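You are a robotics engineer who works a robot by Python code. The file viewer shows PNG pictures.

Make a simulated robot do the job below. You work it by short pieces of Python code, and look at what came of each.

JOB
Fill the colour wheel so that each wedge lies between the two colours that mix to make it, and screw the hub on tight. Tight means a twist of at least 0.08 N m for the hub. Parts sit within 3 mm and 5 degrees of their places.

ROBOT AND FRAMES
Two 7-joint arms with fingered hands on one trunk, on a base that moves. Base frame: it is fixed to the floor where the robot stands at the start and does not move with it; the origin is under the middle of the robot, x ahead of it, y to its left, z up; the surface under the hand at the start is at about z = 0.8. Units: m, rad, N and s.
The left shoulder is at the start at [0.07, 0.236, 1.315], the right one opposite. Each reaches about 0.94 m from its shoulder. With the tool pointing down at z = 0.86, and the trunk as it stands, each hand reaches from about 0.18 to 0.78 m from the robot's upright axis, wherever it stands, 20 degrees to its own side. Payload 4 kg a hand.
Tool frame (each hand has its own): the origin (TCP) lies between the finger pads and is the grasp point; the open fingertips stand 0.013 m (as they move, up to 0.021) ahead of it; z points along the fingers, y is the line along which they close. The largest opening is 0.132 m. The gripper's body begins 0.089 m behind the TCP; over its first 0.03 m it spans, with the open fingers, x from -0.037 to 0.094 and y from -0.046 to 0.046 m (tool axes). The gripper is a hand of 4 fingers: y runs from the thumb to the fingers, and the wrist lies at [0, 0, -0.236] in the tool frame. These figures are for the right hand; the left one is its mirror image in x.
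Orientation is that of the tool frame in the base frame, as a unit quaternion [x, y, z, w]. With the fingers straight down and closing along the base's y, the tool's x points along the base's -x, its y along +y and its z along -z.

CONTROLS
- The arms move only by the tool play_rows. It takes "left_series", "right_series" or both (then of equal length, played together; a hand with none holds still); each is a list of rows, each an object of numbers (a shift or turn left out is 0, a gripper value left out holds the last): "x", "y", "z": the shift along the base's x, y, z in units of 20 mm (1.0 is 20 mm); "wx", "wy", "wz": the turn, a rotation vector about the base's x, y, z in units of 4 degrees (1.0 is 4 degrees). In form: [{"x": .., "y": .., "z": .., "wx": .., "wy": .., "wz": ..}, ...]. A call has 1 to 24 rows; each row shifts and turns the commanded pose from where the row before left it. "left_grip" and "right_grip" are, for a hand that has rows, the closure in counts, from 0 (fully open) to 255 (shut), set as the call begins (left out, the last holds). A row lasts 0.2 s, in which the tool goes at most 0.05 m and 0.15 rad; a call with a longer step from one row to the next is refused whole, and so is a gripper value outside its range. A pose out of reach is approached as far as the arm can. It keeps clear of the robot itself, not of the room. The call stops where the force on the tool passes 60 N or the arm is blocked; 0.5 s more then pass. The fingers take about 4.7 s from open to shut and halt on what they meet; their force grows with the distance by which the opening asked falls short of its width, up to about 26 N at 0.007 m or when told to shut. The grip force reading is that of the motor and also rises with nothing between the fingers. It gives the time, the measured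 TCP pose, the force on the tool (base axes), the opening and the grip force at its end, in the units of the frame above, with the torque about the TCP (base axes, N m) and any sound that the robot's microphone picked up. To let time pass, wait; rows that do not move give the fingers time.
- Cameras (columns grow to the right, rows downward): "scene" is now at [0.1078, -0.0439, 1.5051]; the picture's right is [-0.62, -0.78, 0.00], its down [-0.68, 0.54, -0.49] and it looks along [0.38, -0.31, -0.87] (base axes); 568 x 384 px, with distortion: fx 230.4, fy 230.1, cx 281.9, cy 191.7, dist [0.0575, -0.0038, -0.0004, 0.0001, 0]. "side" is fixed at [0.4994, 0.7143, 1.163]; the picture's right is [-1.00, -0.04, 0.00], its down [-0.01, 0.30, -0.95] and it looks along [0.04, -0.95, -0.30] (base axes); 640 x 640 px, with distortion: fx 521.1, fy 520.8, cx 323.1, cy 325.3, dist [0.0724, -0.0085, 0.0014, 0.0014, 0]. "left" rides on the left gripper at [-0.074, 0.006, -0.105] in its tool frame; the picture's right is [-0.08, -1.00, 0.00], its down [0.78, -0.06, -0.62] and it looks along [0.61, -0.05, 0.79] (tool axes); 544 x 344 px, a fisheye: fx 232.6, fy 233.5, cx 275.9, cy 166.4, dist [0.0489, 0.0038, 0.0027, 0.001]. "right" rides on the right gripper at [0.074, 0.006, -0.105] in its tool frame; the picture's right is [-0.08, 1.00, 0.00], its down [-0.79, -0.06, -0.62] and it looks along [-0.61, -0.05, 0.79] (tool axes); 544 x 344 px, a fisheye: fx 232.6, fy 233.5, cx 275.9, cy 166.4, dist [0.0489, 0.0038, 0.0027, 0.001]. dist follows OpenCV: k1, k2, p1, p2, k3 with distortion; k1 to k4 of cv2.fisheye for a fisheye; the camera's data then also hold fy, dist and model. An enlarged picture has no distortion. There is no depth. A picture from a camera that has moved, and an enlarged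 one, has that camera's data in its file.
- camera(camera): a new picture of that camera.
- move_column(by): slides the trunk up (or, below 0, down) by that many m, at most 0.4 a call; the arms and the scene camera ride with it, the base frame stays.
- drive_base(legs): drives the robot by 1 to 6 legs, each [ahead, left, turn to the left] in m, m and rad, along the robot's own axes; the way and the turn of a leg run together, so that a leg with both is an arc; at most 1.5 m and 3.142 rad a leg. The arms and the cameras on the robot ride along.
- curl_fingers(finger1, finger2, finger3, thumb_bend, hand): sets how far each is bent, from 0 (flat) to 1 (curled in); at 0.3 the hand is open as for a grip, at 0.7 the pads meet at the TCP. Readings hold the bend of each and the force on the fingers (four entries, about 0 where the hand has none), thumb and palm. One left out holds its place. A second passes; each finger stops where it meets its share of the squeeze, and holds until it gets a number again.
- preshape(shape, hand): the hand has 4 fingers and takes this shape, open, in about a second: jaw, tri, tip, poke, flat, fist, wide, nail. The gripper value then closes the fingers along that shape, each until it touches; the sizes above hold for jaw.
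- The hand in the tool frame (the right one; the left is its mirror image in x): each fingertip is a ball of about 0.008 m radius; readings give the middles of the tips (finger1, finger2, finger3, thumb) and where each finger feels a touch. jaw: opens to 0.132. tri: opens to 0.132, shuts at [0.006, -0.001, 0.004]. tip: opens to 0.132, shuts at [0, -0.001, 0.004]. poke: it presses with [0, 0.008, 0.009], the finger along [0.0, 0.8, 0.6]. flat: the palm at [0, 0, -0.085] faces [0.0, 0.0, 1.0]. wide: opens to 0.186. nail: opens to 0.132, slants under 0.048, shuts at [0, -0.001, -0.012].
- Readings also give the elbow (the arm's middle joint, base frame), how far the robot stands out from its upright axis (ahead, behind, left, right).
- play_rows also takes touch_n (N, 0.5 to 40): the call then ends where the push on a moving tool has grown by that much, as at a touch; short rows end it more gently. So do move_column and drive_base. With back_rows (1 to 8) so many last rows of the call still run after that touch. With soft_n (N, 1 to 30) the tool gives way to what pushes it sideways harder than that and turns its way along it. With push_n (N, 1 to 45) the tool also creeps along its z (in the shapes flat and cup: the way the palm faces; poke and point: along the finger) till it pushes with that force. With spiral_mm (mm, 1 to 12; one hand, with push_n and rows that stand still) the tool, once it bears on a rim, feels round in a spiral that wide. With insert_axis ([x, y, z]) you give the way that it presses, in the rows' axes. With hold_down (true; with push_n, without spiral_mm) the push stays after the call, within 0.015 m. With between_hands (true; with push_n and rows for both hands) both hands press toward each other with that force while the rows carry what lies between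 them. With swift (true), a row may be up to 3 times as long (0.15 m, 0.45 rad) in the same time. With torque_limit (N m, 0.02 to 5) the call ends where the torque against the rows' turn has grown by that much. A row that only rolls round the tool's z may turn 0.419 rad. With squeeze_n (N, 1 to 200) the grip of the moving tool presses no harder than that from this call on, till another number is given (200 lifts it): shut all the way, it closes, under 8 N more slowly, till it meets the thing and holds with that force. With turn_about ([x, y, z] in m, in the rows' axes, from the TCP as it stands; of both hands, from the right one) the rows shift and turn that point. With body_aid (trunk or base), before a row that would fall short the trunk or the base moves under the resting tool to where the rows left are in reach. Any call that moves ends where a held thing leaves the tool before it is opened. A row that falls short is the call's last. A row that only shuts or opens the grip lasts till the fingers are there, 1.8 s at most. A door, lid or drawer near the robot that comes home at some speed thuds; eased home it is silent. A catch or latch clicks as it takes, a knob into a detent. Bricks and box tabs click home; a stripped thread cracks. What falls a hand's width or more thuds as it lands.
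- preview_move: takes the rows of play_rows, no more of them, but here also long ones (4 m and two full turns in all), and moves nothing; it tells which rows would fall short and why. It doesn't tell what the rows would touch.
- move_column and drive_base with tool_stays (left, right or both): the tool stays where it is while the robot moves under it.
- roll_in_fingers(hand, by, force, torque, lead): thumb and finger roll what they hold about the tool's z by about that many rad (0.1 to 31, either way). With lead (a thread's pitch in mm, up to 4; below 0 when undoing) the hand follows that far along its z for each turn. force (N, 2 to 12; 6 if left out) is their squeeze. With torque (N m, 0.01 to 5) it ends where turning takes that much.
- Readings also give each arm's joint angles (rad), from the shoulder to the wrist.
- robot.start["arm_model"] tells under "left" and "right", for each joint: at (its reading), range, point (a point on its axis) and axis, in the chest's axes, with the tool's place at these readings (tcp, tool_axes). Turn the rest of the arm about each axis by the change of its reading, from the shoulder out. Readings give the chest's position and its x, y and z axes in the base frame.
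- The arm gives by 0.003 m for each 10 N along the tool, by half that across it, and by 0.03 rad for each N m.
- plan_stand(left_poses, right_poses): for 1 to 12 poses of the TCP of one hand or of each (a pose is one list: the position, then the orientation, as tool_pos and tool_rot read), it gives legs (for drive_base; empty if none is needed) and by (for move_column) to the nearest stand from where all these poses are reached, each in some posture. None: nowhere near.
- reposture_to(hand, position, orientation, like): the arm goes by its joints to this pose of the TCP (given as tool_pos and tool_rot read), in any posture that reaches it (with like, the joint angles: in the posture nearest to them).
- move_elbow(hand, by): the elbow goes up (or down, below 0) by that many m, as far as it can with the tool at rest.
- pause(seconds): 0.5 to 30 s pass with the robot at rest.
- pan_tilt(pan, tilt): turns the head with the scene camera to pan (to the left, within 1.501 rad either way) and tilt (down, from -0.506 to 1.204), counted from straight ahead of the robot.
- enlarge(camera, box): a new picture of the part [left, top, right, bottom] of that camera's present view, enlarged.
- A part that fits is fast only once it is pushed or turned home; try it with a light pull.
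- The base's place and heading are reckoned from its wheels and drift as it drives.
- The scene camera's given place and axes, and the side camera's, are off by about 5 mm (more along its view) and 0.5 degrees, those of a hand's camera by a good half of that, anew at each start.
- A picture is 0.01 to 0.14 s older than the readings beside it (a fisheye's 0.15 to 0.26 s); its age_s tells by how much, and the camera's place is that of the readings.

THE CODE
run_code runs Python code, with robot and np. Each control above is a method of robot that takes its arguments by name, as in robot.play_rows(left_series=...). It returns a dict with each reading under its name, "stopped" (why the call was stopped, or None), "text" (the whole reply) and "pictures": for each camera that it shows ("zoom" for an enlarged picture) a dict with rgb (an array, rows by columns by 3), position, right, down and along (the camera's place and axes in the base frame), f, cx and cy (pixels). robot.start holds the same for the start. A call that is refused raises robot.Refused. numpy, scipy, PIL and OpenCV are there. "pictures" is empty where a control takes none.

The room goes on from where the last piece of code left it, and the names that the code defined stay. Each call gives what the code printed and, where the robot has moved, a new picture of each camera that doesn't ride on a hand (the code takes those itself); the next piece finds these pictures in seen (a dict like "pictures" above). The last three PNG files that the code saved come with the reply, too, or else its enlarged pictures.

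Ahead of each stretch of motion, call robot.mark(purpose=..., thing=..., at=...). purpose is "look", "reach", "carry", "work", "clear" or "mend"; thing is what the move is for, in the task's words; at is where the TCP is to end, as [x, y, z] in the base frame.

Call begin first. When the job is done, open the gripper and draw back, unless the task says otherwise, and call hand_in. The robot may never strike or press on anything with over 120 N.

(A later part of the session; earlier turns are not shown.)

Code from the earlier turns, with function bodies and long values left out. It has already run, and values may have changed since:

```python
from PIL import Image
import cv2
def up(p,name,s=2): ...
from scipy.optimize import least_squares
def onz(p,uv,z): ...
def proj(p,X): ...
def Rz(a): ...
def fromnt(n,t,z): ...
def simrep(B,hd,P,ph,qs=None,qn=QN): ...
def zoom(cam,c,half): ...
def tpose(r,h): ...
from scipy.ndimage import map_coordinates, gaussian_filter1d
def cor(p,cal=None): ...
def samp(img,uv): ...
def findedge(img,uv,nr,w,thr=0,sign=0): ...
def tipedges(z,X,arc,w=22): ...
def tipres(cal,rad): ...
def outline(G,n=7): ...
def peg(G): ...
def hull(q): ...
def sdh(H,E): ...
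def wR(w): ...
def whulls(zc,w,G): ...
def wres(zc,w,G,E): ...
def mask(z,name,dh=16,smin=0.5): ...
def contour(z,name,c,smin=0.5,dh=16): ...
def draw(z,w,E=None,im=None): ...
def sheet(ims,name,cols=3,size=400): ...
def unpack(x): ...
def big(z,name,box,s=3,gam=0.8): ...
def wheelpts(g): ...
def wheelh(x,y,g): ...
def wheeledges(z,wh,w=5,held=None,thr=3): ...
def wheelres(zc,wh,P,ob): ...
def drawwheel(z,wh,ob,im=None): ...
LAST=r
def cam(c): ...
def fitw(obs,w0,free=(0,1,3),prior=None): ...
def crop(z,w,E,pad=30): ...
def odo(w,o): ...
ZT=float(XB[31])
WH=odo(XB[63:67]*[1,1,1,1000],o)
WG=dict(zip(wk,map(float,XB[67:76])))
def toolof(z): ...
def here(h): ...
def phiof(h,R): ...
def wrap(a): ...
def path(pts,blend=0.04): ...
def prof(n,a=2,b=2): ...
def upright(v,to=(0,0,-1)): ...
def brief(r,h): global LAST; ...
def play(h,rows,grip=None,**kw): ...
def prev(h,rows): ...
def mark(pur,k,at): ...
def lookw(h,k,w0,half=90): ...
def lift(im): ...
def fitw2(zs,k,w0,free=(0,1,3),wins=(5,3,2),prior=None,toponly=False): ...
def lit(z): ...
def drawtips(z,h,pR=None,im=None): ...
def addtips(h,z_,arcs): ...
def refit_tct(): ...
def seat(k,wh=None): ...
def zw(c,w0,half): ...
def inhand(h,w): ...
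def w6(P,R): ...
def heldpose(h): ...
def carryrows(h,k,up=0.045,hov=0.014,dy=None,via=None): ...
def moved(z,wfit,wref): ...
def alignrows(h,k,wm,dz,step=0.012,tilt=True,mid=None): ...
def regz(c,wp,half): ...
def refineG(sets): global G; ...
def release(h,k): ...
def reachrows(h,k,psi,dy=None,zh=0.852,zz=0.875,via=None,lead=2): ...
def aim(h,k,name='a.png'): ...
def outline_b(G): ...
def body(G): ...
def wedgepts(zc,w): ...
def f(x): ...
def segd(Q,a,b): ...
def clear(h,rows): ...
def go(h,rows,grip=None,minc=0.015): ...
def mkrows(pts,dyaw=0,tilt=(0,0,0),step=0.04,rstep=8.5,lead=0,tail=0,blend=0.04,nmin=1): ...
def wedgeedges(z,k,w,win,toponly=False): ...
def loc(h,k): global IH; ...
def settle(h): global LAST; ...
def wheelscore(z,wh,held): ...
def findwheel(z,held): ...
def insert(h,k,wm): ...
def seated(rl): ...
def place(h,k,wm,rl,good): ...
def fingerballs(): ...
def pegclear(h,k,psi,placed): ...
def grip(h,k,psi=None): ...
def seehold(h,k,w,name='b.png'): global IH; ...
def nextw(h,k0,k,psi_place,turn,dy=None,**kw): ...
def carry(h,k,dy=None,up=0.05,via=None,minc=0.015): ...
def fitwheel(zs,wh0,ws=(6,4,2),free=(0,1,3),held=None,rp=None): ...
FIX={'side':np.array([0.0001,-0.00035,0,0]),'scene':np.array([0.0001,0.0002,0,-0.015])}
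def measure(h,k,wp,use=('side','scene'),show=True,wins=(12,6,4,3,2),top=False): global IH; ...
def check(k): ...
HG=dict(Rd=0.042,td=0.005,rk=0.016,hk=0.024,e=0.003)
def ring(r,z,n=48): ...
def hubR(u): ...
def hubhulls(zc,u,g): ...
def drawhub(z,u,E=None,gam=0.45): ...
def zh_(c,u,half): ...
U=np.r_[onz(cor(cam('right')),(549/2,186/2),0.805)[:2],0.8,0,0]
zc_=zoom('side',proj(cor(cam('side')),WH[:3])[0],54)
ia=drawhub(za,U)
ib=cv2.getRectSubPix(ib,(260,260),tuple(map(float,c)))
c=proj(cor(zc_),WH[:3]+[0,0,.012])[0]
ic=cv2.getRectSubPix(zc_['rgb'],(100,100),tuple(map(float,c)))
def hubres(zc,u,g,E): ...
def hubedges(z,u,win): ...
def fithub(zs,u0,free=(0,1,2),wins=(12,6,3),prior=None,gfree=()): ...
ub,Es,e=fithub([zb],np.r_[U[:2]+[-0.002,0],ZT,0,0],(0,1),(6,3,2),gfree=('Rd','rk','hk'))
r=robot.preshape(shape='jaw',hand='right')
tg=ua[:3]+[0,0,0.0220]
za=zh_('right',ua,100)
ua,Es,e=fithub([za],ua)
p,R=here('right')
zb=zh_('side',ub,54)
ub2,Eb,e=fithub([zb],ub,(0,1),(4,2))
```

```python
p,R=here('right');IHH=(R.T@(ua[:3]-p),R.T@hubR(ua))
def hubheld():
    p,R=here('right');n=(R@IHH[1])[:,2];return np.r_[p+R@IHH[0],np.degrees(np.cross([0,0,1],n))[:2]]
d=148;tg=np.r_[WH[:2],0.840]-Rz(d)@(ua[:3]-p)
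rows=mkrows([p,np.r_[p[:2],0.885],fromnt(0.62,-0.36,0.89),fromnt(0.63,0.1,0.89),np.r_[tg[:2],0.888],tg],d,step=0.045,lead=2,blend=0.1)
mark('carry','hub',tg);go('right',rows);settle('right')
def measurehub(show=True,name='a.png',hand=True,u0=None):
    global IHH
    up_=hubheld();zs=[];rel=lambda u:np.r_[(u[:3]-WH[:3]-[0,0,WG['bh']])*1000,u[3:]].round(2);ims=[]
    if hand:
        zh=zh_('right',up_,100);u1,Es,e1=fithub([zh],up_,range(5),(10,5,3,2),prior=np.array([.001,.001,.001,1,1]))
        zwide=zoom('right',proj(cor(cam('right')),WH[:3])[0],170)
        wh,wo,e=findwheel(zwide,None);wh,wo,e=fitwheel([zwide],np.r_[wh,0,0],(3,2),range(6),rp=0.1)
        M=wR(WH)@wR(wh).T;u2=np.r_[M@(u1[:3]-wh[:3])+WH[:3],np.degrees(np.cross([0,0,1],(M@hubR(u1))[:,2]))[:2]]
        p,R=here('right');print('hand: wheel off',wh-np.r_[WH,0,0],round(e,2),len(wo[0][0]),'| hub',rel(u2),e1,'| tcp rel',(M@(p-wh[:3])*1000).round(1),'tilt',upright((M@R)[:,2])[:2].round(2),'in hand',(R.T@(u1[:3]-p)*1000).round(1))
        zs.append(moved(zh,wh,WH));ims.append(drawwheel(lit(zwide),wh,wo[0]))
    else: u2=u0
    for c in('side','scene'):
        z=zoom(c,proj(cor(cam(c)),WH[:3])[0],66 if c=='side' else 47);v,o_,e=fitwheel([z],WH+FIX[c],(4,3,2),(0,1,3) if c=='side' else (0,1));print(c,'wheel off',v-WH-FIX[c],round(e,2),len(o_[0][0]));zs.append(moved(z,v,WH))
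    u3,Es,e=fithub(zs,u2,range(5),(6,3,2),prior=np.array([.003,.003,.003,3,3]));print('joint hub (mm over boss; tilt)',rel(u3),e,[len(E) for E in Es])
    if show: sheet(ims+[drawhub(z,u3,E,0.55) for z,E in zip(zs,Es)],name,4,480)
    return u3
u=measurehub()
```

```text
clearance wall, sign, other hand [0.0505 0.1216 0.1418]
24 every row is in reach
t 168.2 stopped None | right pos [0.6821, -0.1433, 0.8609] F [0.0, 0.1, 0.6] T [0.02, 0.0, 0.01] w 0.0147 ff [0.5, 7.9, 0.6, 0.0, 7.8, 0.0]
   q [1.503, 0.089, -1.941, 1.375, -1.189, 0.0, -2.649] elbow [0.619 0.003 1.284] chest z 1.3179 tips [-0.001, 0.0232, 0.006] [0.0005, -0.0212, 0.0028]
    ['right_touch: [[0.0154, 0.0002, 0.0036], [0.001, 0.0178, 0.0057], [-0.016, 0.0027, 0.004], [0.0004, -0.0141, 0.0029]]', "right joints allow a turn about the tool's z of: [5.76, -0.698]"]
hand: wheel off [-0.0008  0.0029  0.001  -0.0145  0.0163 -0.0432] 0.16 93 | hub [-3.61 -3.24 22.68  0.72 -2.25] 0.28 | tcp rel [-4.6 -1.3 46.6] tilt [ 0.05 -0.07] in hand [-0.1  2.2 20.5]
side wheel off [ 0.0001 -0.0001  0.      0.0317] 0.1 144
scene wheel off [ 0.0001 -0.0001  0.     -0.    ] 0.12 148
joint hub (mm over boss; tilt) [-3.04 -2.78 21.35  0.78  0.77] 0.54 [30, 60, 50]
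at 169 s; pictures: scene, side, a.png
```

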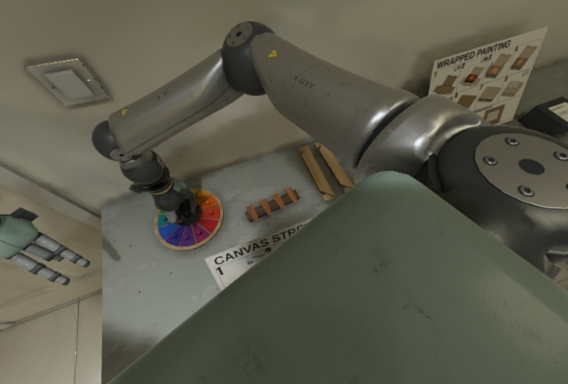

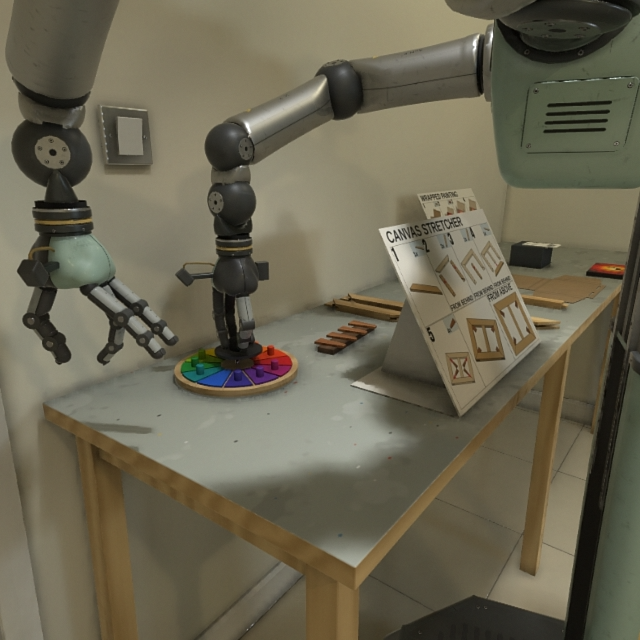

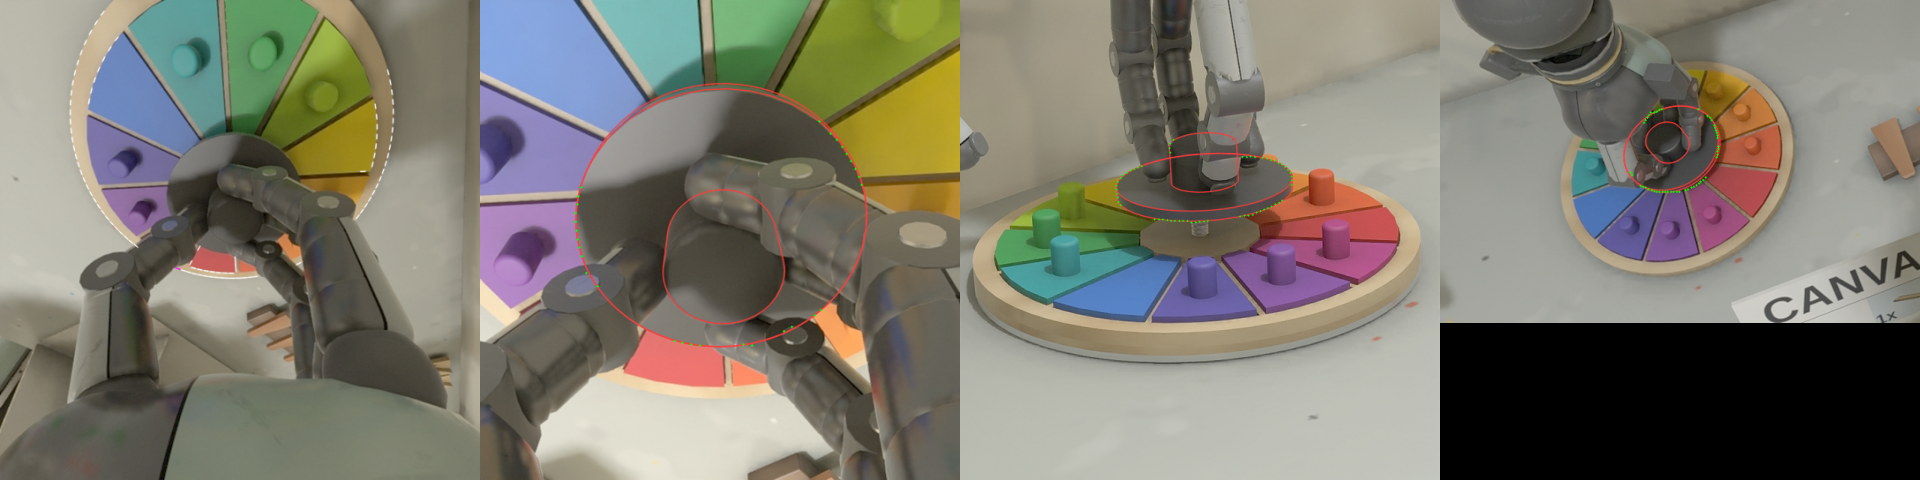

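```python
def hubedges(z,u,win):
    zc=cor(z);a,b=hubhulls(zc,u,HG)
    Hc=np.r_[a,a[:1]];S=np.r_[0,np.cumsum(np.linalg.norm(np.diff(Hc,axis=0),axis=1))];s=np.linspace(0,S[-1],120,endpoint=False)
    q=np.c_[np.interp(s,S,Hc[:,0]),np.interp(s,S,Hc[:,1])];t=np.roll(q,-1,0)-np.roll(q,1,0);n=np.c_[t[:,1],-t[:,0]];n/=np.linalg.norm(n,axis=1,keepdims=True)
    m=sdh(b,q)>3;P=q[m];N=n[m];im=cv2.GaussianBlur(z['rgb'].astype(np.float32),(0,0),0.8);V=im.max(2,keepdims=True);C=V-im.min(2,keepdims=True);Sx=C/(V+4)
    E,ok=findedge(C,P,N,win,2,1)
    ok&=(samp(Sx,E-4*N)[:,0]<0.3)&(samp(Sx,E+4*N)[:,0]>0.4)
    return E[ok]
u=measurehub()
```

```text
hand: wheel off [-0.0008  0.0029  0.001  -0.0215  0.0155 -0.0511] 0.16 94 | hub [-4.03 -2.91 21.15  0.65 -0.51] 0.43 | tcp rel [-4.5 -1.3 46.6] tilt [ 0.05 -0.08] in hand [-0.3  1.7 22. ]
side wheel off [ 0.0001 -0.0001  0.      0.0296] 0.1 144
scene wheel off [ 0.     -0.0001  0.     -0.    ] 0.11 148
joint hub (mm over boss; tilt) [-3.03 -2.88 21.33  0.89  1.04] 0.39 [44, 44, 59]
at 169 s; pictures: a.png
```

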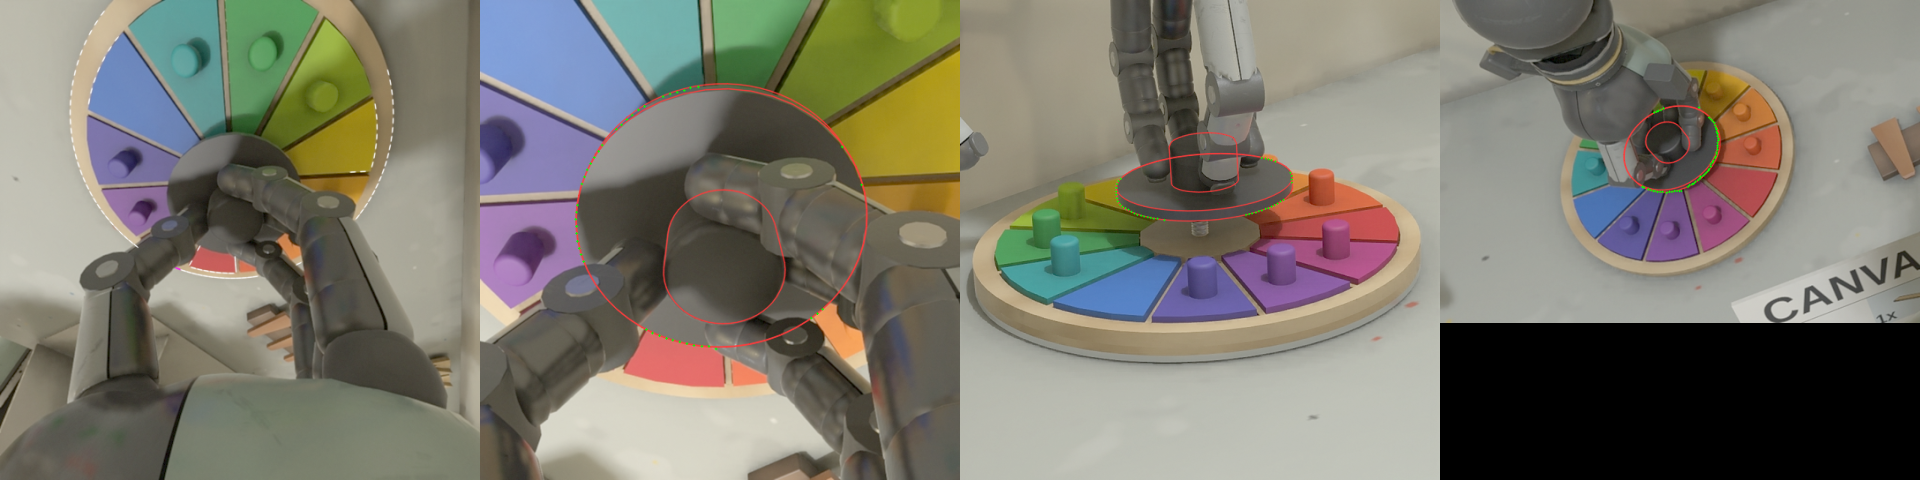

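```python
D=(WH[:2]-u[:2])+[0.0001,0]
rows=[dict(x=float(D[0]*0.7/0.02),y=float(D[1]*0.7/0.02),z=-0.04),dict(x=float(D[0]*0.3/0.02),y=float(D[1]*0.3/0.02),z=-0.06)]+[dict(z=-0.09)]*10
p,R=here('right');mark('carry','hub',np.r_[WH[:2],0.85])
play('right',rows,touch_n=3);settle('right');print(LAST['right_mean force'])
u=measurehub()
```

```text
t 171.9 stopped stopped in row 12 (right hand): the force on the tool changed by as much as was asked; the commanded pose now lies on the row's line, as far along as the tool got | right pos [0.6858, -0.1403, 0.8437] F [-1.0, 0.8, 0.1] T [0.01, -0.05, 0.0] w 0.0155 ff [0.8, 8.2, 0.7, 0.1, 9.1, 0.0]
   q [1.473, 0.063, -1.962, 1.323, -1.162, -0.003, -2.672] elbow [0.613 0.012 1.272] chest z 1.3178 tips [-0.0006, 0.0226, 0.0049] [0.0005, -0.0212, 0.0028]
    ['right_touch: [[0.0154, 0.003, 0.0031], [0.0016, 0.0171, 0.0048], [-0.0157, 0.0027, 0.0033], [0.0001, -0.0138, 0.0031]]', "right joints allow a turn about the tool's z of: [5.76, -0.698]", "stopped in row 12 (right hand): the force on the tool changed by as much as was asked; the commanded pose now lies on the row's line, as far along as the tool got"]
[-0.48, 0.81, 0.11]
hand: wheel off [-0.0008  0.0027  0.0001  0.0238  0.0605 -0.047 ] 0.15 107 | hub [-0.82 -0.19  4.47  0.09 -2.48] 0.36 | tcp rel [-1.6  1.4 28.6] tilt [ 0.09 -0.13] in hand [-0.   1.8 20.7]
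side wheel off [ 0.0001 -0.0001  0.      0.0295] 0.1 143
scene wheel off [ 0.0001 -0.0001  0.     -0.    ] 0.11 147
joint hub (mm over boss; tilt) [-0.4  -0.13  5.44  0.61 -3.28] 0.49 [57, 30, 56]
at 172 s; pictures: scene, side, a.png
```

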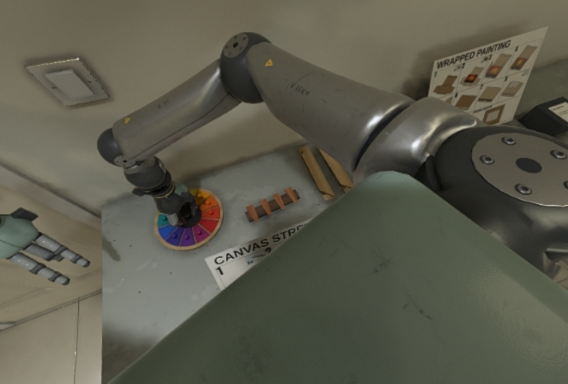

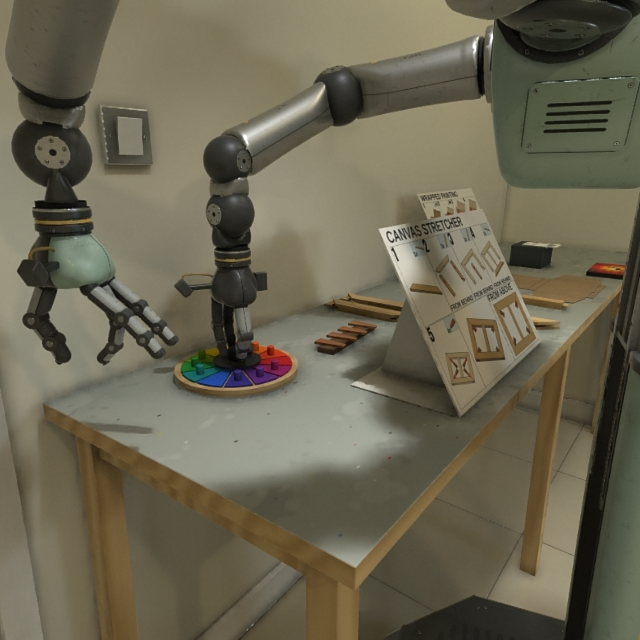

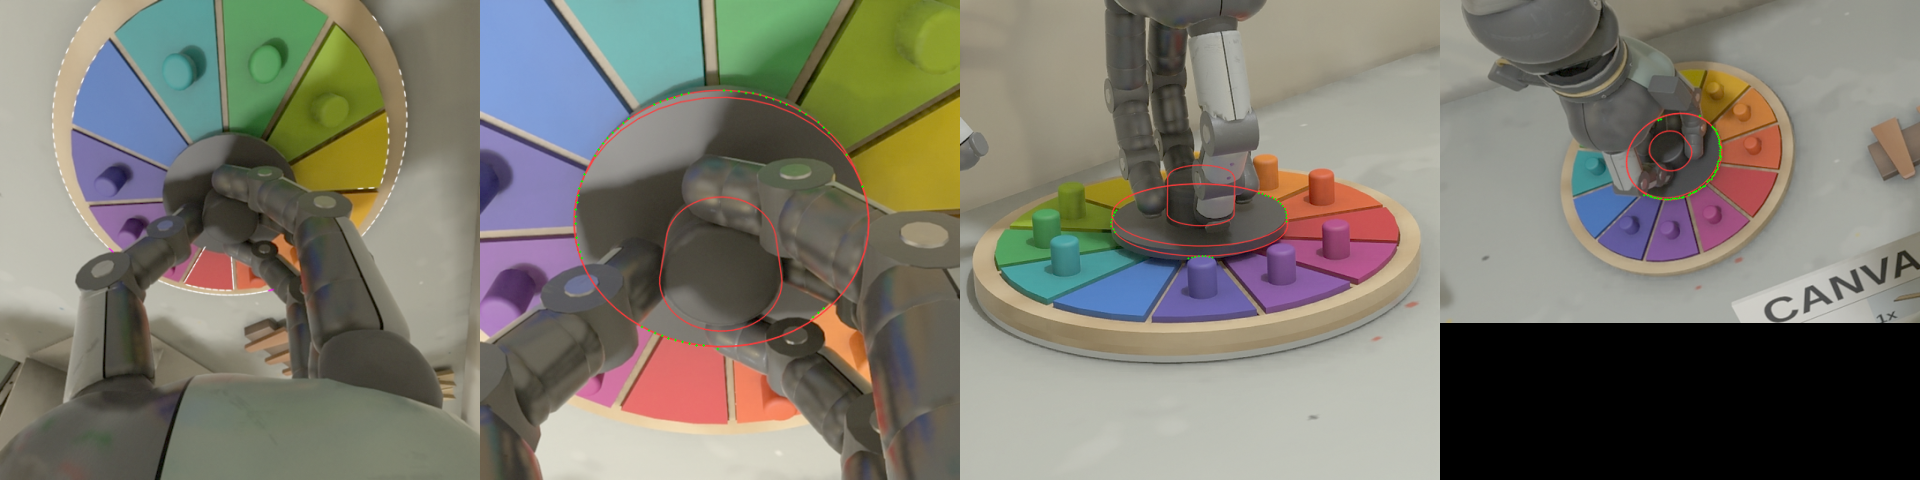

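```python
def sideview():
    z=zoom('side',proj(cor(cam('side')),WH[:3])[0],54);z=moved(z,WH+FIX['side'],WH);return z
def sidecrop(z,u=None,gam=0.45):
    im=(255*(z['rgb']/255.)**gam).astype(np.uint8);c=proj(cor(z),WH[:3]+[0,0,.014])[0].round();s=4
    im=cv2.resize(im[int(c[1])-90:int(c[1])+90,int(c[0])-180:int(c[0])+180],None,fx=s,fy=s,interpolation=cv2.INTER_CUBIC)
    if u is not None:
        for r_,zz in((HG['Rd'],0),(HG['Rd'],HG['td']),(HG['rk']-0.001,HG['hk'])):
            for q in (proj(cor(z),ring(r_,zz,60)@hubR(u).T+u[:3])-c+[180,90]+0.5)*s-0.5: cv2.circle(im,(int(round(q[0])),int(round(q[1]))),1,(255,0,0) if zz else (0,255,255),-1)
    return im
z=sideview();u0=np.r_[WH[:2],WH[2]+WG['bh']+0.0045,0,0]
Image.fromarray(np.vstack([sidecrop(z),sidecrop(z,u0)])).save('a.png')
fl=cam('left');zl=zoom('left',proj(cor(fl),WH[:3])[0],45);up(lit(zl),'b.png')
```

```text
at 172 s; pictures: a.png, b.png
```

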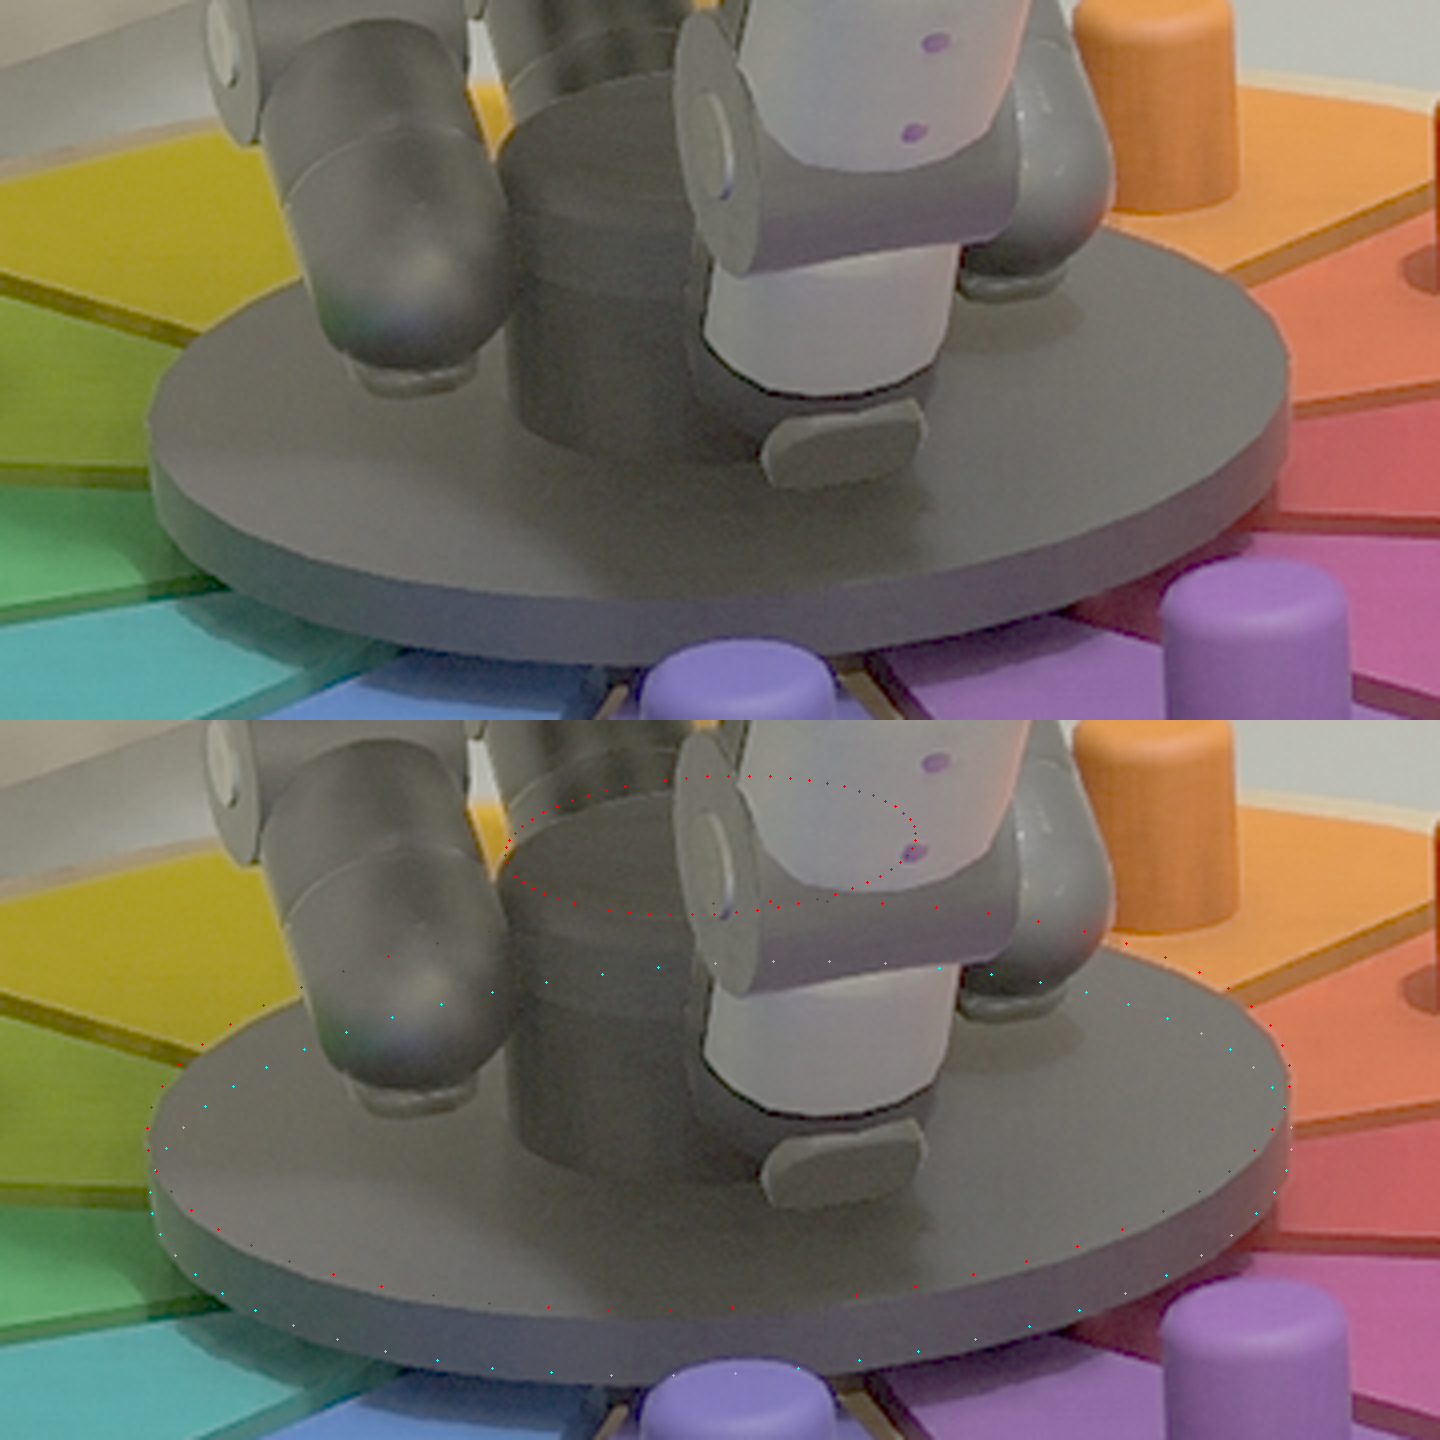

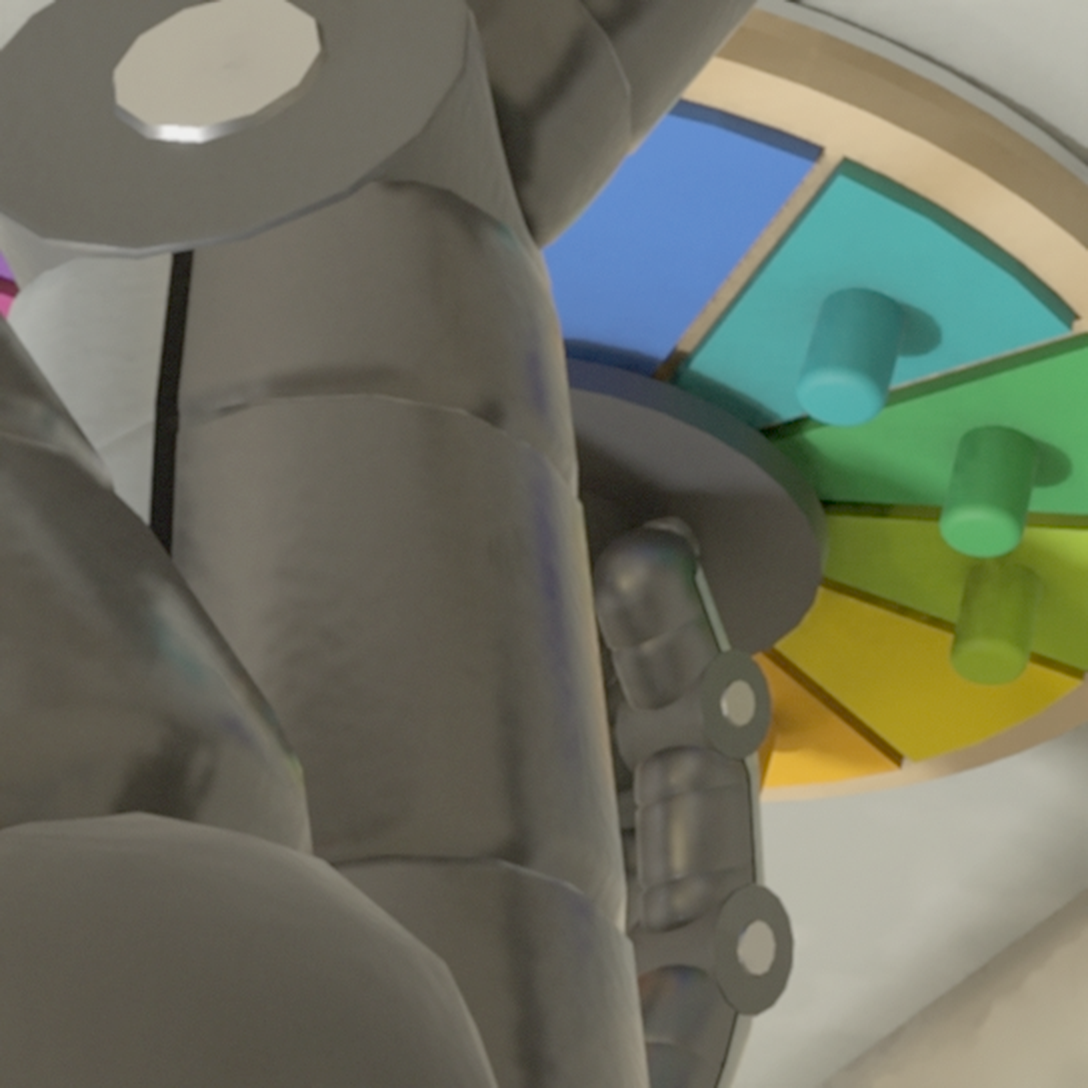

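```python
def hubgap(g0,name=None):
    z=sideview();zc=cor(z);c=zc['position']-WH[:3];a0=np.arctan2(c[1],c[0])
    near=a0+np.radians(np.r_[np.arange(-70,-12,3),np.arange(15,70,3)]);far=a0+np.radians(np.r_[np.arange(105,130,2),np.arange(-130,-105,2)]);top=a0+np.radians(np.arange(-50,50,3))
    A=np.r_[near,far,top];Z=np.r_[0*near,0*far+HG['td'],0*top+HG['td']]
    def pts(g,da=0): return proj(zc,np.c_[HG['Rd']*np.cos(A+da),HG['Rd']*np.sin(A+da),Z+g+WG['bh']]+WH[:3])
    im=lift(z['rgb']);gs=np.arange(-0.001,0.006,0.00005);sc=[]
    for g in gs:
        uv=pts(g);t=pts(g,0.01)-uv;n=np.c_[t[:,1],-t[:,0]];n/=np.linalg.norm(n,axis=1,keepdims=True)
        sc.append(np.sqrt(np.linalg.norm(samp(im,uv+n)-samp(im,uv-n),axis=1)).mean())
    g=gs[np.argmax(gaussian_filter1d(sc,2))]
    if name: Image.fromarray(sidecrop(z,np.r_[WH[:2],WH[2]+WG['bh']+g,0,0])).save(name)
    z=zoom('side',proj(cor(cam('side')),WH[:3])[0],66);v,o_,e=fitwheel([z],WH+FIX['side'],(8,4,3,2));print('gap mm',round(g*1000,2),'wheel off',v-WH-FIX['side'],round(e,2))
    return g
def axisoff():
    zwide=zoom('right',proj(cor(cam('right')),WH[:3])[0],170);wh,wo,e=findwheel(zwide,None);wh,wo,e=fitwheel([zwide],np.r_[wh,0,0],(3,2),range(6),rp=0.1)
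    p,R=here('right');print('axis from tcp',((wh[:3]-p)*1000).round(2),'in tool',(R.T@(wh[:3]-p)*1000).round(2),round(e,2),len(wo[0][0]),'tilt',upright(R[:,2])[:2].round(2));return wh[:3]-p
g=hubgap(0.0037);off=axisoff()
def turnrows(a,n,lead=True):
    d=np.diff(prof(n,1,1))*a;return [dict(wz=float(np.degrees(x)/4),z=float(x/(2*np.pi)*0.00125/0.02) if lead else 0.) for x in d]
rows=turnrows(-5.4,18);rows[0]['z']-=0.02
p,R=here('right');mark('work','hub',np.r_[WH[:2],p[2]-0.0037])
try: r=play('right',rows,torque_limit=0.12,turn_about=[float(off[0]),float(off[1]),0.])
except robot.Refused as ex: print('refused',ex)
g=hubgap(g,'a.png')
```

```text
gap mm 3.75 wheel off [ 0.0001 -0.0001  0.      0.0287] 0.09
axis from tcp [  1.64  -1.37 -28.57] in tool [ 0.8   2.   28.57] 0.16 105 tilt [ 0.03 -0.08]
t 176.3 stopped None | right pos [0.6836, -0.1413, 0.8408] F [0.0, 1.8, 2.0] T [0.0, -0.01, 0.02] w 0.0148 ff [0.7, 7.6, 0.4, 0.0, 8.5, 0.1]
   q [1.333, 0.101, -1.733, 1.267, -1.321, -0.169, 2.615] elbow [ 0.609 -0.006  1.23 ] chest z 1.3179 tips [0.0004, 0.0212, 0.0053] [0.0007, -0.0224, 0.0033]
    ['right_touch: [[0.0159, 0.001, 0.0015], [0.0013, 0.0166, 0.0047], [-0.0164, 0.0027, 0.0022], [-0.0016, -0.0146, 0.0031]]', "right joints allow a turn about the tool's z of: [0.349, -6.109]"]
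gap mm 2.7 wheel off [ 0.0001 -0.0002  0.      0.0298] 0.09
at 176 s; pictures: scene, side, a.png
```

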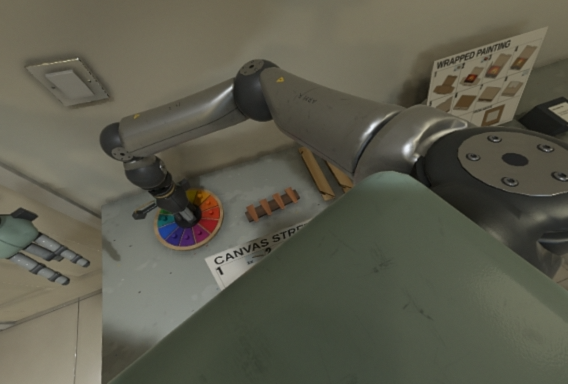

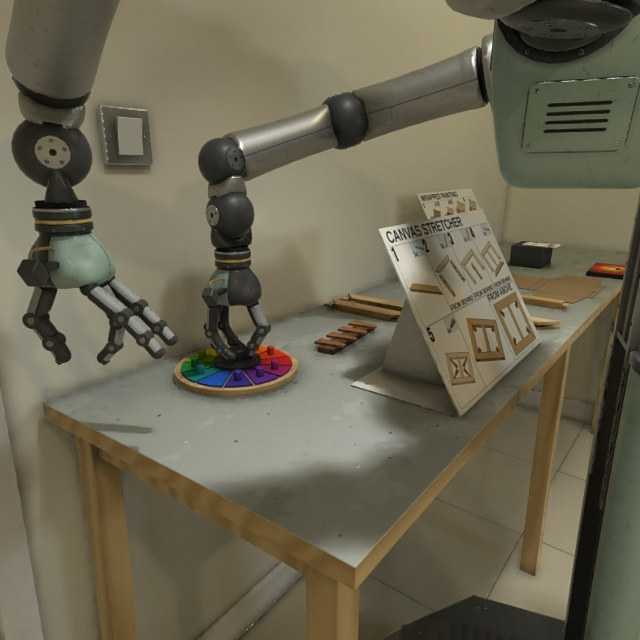

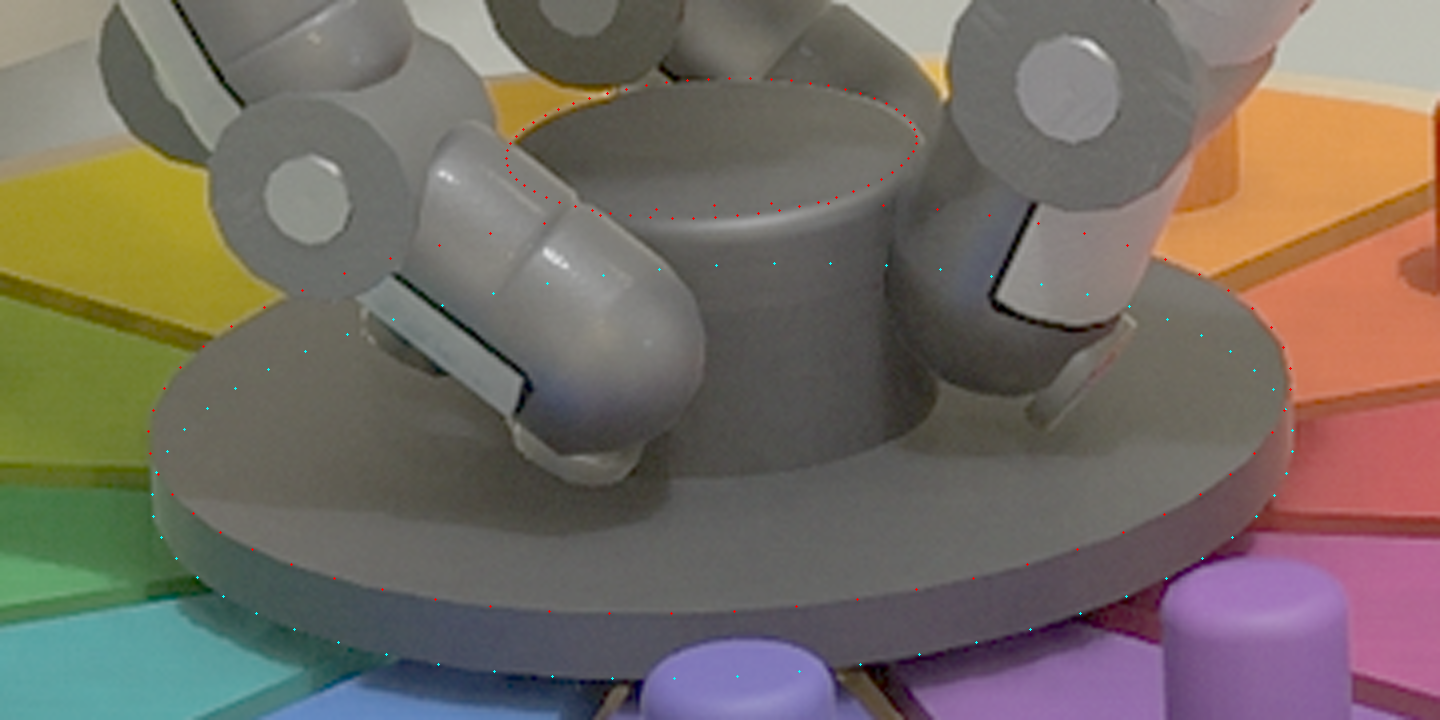

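```python
def regrip(a=5.4,dz=0.0):
    play('right',[{}],174);off=axisoff();rows=turnrows(a,15,False)
    for r_ in rows[:5]: r_['z']+=dz/0.02/5
    r=play('right',rows,turn_about=[float(off[0]),float(off[1]),0.]);assert r['stopped'] is None
    play('right',[{}],255,squeeze_n=10);return axisoff()
def stroke(off,a,n,tl):
    r=play('right',turnrows(-a,n),torque_limit=tl,turn_about=[float(off[0]),float(off[1]),0.]);return r,hubgap(0,'a.png')
off=regrip(5.4,0.0012);hubgap(0)
assert np.linalg.norm(off[:2])<0.004
r,g=stroke(off,5.4,17,0.12)
```

```text
t 178.0 stopped None | right pos [0.6844, -0.1412, 0.8421] F [0.7, -0.2, 0.4] T [0.0, -0.02, 0.01] w 0.0449 ff [0.0, 0.0, 0.1, 0.0, 0.0, 0.0]
   q [1.333, 0.101, -1.735, 1.269, -1.321, -0.169, 2.613] elbow [ 0.609 -0.006  1.23 ] chest z 1.3179 tips [-0.0004, 0.0367, 0.0053] [-0.0002, -0.0324, 0.0034]
    ['left_mean force: [-0.28, 0.06, -0.18]', 'right_mean force: [0.06, 0.86, 0.59]', "right joints allow a turn about the tool's z of: [0.349, -6.109]"]
axis from tcp [  1.87   1.03 -26.04] in tool [ 1.38  1.88 26.02] 0.14 89 tilt [-0.   -0.49]
t 181.4 stopped None | right pos [0.6829, -0.1405, 0.8407] F [-0.1, -0.6, -0.6] T [0.0, 0.0, 0.03] w 0.0417 ff [0.1, 0.0, 0.1, 0.0, 0.1, 0.1]
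   q [1.665, -0.042, -2.292, 1.4, -0.866, 0.204, -2.471] elbow [0.606 0.036 1.328] chest z 1.3175 tips [-0.0004, 0.0292, 0.005] [-0.0002, -0.0309, 0.0042]
    ["right joints allow a turn about the tool's z of: [5.76, -0.698]"]
t 183.9 stopped None | right pos [0.6832, -0.1405, 0.8406] F [0.7, 1.4, -0.2] T [0.01, 0.02, 0.02] w 0.0171 ff [1.3, 2.7, 0.0, 0.0, 4.5, 0.0]
   q [1.663, -0.042, -2.29, 1.398, -0.866, 0.204, -2.468] elbow [0.606 0.036 1.328] chest z 1.3175 tips [0.0002, 0.0251, 0.0059] [0.0003, -0.0206, 0.0036]
    ['left_mean force: [0.02, 0.09, -0.04]', 'right_mean force: [-0.03, 0.11, 0.29]', 'right_touch: [[0.0158, 0.0059, 0.0037], [0.0001, 0.0183, 0.0059], -, [0.0008, -0.0136, 0.003]]', "right joints allow a turn about the tool's z of: [5.76, -0.698]"]
axis from tcp [  2.66  -1.55 -27.06] in tool [ 1.62  2.71 27.05] 0.14 117 tilt [-0.03 -0.19]
gap mm 2.7 wheel off [ 0.0001 -0.0002  0.      0.0291] 0.1
t 187.9 stopped None | right pos [0.6838, -0.1419, 0.8398] F [-2.8, 1.4, -0.4] T [-0.05, -0.01, 0.03] w 0.0152 ff [2.1, 6.3, 0.1, 0.0, 9.1, 0.1]
   q [1.309, 0.11, -1.695, 1.271, -1.346, -0.204, 2.606] elbow [ 0.606 -0.005  1.225] chest z 1.3178 tips [0.0002, 0.0251, 0.0059] [-0.0003, -0.0199, 0.0026]
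    ['right_touch: [[0.0167, 0.0035, 0.0043], [-0.0002, 0.0187, 0.006], -, [0.0012, -0.0129, 0.0028]]', "right joints allow a turn about the tool's z of: [0.349, -6.109]"]
gap mm 1.65 wheel off [ 0.0001 -0.0002  0.      0.0307] 0.11
at 188 s; pictures: scene, side, a.png
```

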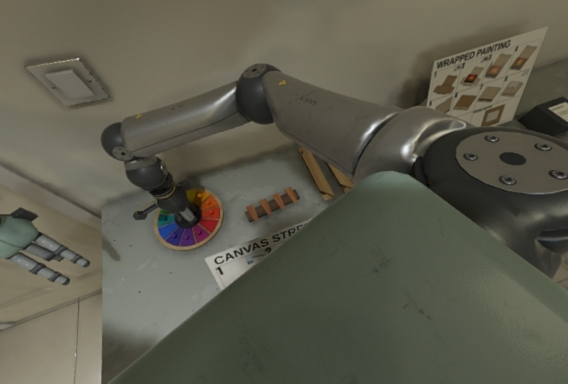

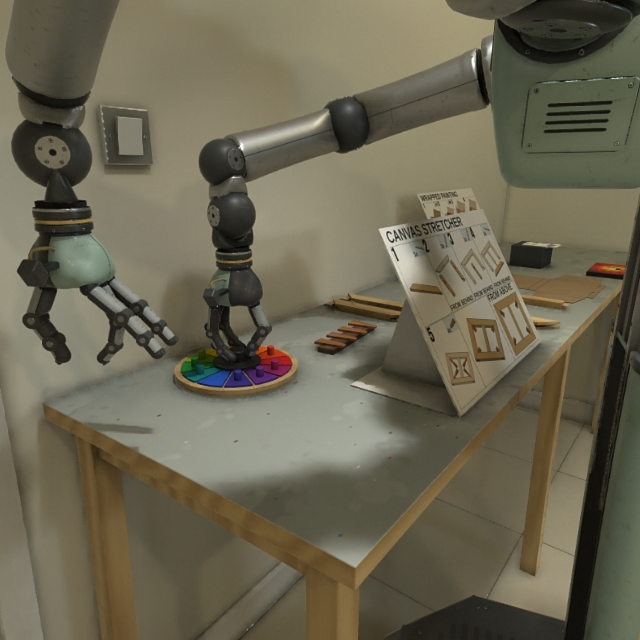

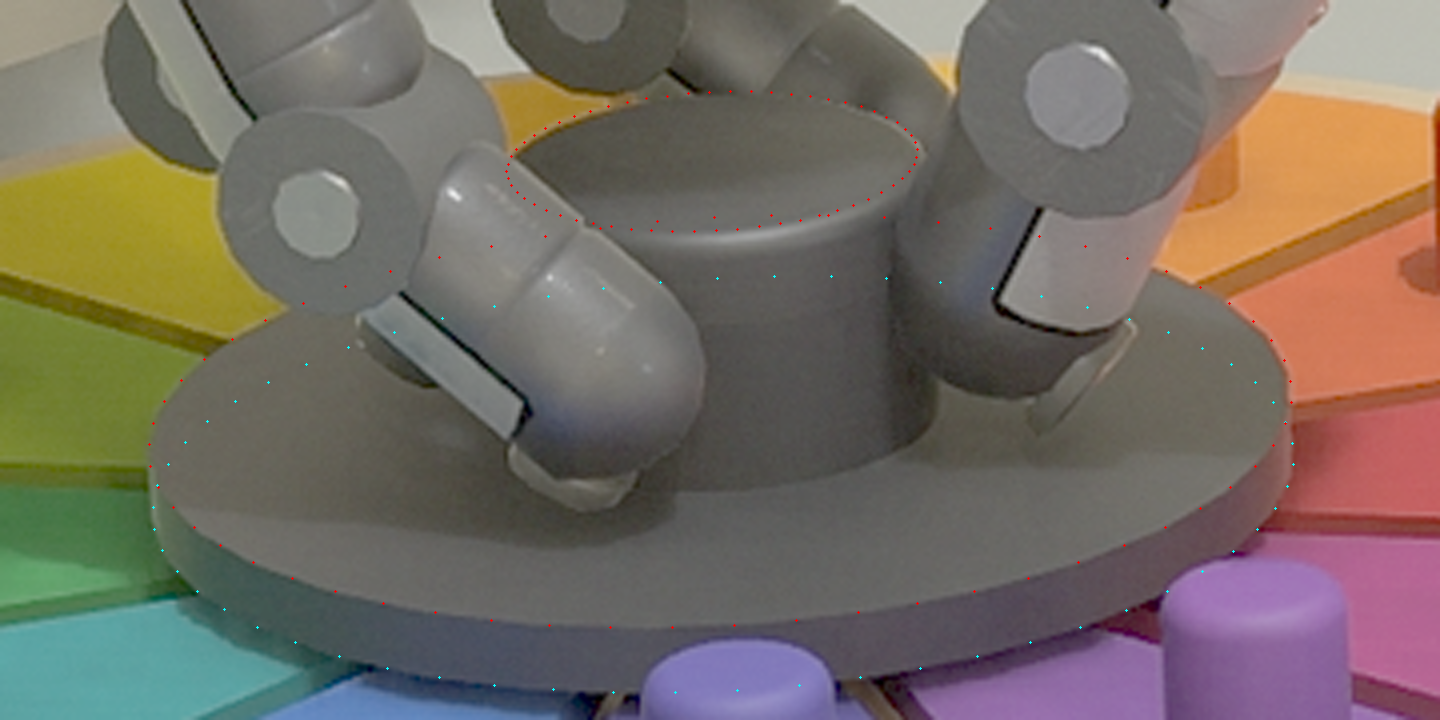

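```python
def regrip(a=5.4,dz=0.0,n=15,drift=(0.0005,-0.0005),sq=10):
    play('right',[{}],174);off=axisoff();p,R=here('right');rows=turnrows(a,n,False)
    D=np.r_[off[:2]-(Rz(np.degrees(a))@R@[0,0.0008,0])[:2]+np.array(drift)*a/5.4,dz]
    for r_ in rows: r_.update(x=float(D[0]/0.02/n),y=float(D[1]/0.02/n),z=float(D[2]/0.02/n))
    r=play('right',rows);assert r['stopped'] is None
    play('right',[{}],255,squeeze_n=sq);return axisoff()
off=regrip(5.4,0.0)
assert np.linalg.norm(off[:2])<0.004
r,g=stroke(off,5.4,18,0.10)
```

```text
t 189.6 stopped None | right pos [0.6829, -0.1427, 0.8401] F [0.6, 0.1, 0.8] T [0.0, -0.01, 0.0] w 0.0446 ff [0.0, 0.1, 0.1, 0.1, 0.0, 0.1]
   q [1.311, 0.112, -1.696, 1.272, -1.342, -0.204, 2.601] elbow [ 0.607 -0.008  1.222] chest z 1.3178 tips [-0.0003, 0.0325, 0.0056] [0.0007, -0.0323, 0.0044]
    ['left_mean force: [-0.08, -0.11, -0.09]', 'right_mean force: [-0.65, 0.53, -0.01]', "right joints allow a turn about the tool's z of: [0.349, -6.109]"]
axis from tcp [  2.44   1.92 -26.24] in tool [ 2.33  2.13 26.23] 0.1 90 tilt [ 0.01 -0.13]
t 193.1 stopped None | right pos [0.6882, -0.1415, 0.8423] F [-0.3, 0.2, -0.2] T [0.02, -0.01, 0.02] w 0.042 ff [0.0, 0.1, 0.1, 0.0, 0.1, 0.1]
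   q [1.663, -0.051, -2.302, 1.382, -0.857, 0.218, -2.477] elbow [0.602 0.041 1.331] chest z 1.3181 tips [0.0009, 0.0287, 0.0048] [0.0, -0.031, 0.0038]
    ["right joints allow a turn about the tool's z of: [5.76, -0.698]"]
t 195.6 stopped None | right pos [0.6877, -0.1411, 0.8418] F [-1.2, 1.0, 1.0] T [-0.03, -0.05, 0.01] w 0.0184 ff [0.1, 3.0, 0.6, 0.1, 4.8, 0.0]
   q [1.662, -0.051, -2.302, 1.381, -0.857, 0.218, -2.473] elbow [0.602 0.046 1.328] chest z 1.3181 tips [0.0005, 0.0224, 0.0057] [0.0003, -0.024, 0.0035]
    ['left_mean force: [-0.01, -0.02, -0.07]', 'right_mean force: [-0.53, 0.25, 0.21]', 'right_touch: [-, [0.0, 0.0157, 0.0041], [-0.0162, 0.0047, 0.0033], [-0.0009, -0.0155, 0.0029]]', "right joints allow a turn about the tool's z of: [5.76, -0.698]"]
axis from tcp [  0.23  -0.6  -25.89] in tool [ 0.05  0.77 25.89] 0.16 112 tilt [-0.11 -0.42]
t 199.6 stopped None | right pos [0.6856, -0.1405, 0.8393] F [-3.4, 1.2, -0.5] T [0.01, 0.04, 0.0] w 0.0153 ff [0.1, 5.8, 0.6, 0.1, 9.3, 0.0]
   q [1.318, 0.094, -1.714, 1.248, -1.337, -0.188, 2.597] elbow [ 0.609 -0.003  1.224] chest z 1.318 tips [0.0005, 0.0224, 0.0057] [0.0003, -0.0226, 0.005]
    ['right_touch: [-, [0.0, 0.0158, 0.0051], [-0.0161, 0.0037, 0.0031], [-0.0003, -0.0147, 0.0025]]', "right joints allow a turn about the tool's z of: [0.524, -6.109]"]
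gap mm 0.55 wheel off [ 0.0001 -0.0002  0.      0.0161] 0.11
at 200 s; pictures: scene, side, a.png
```

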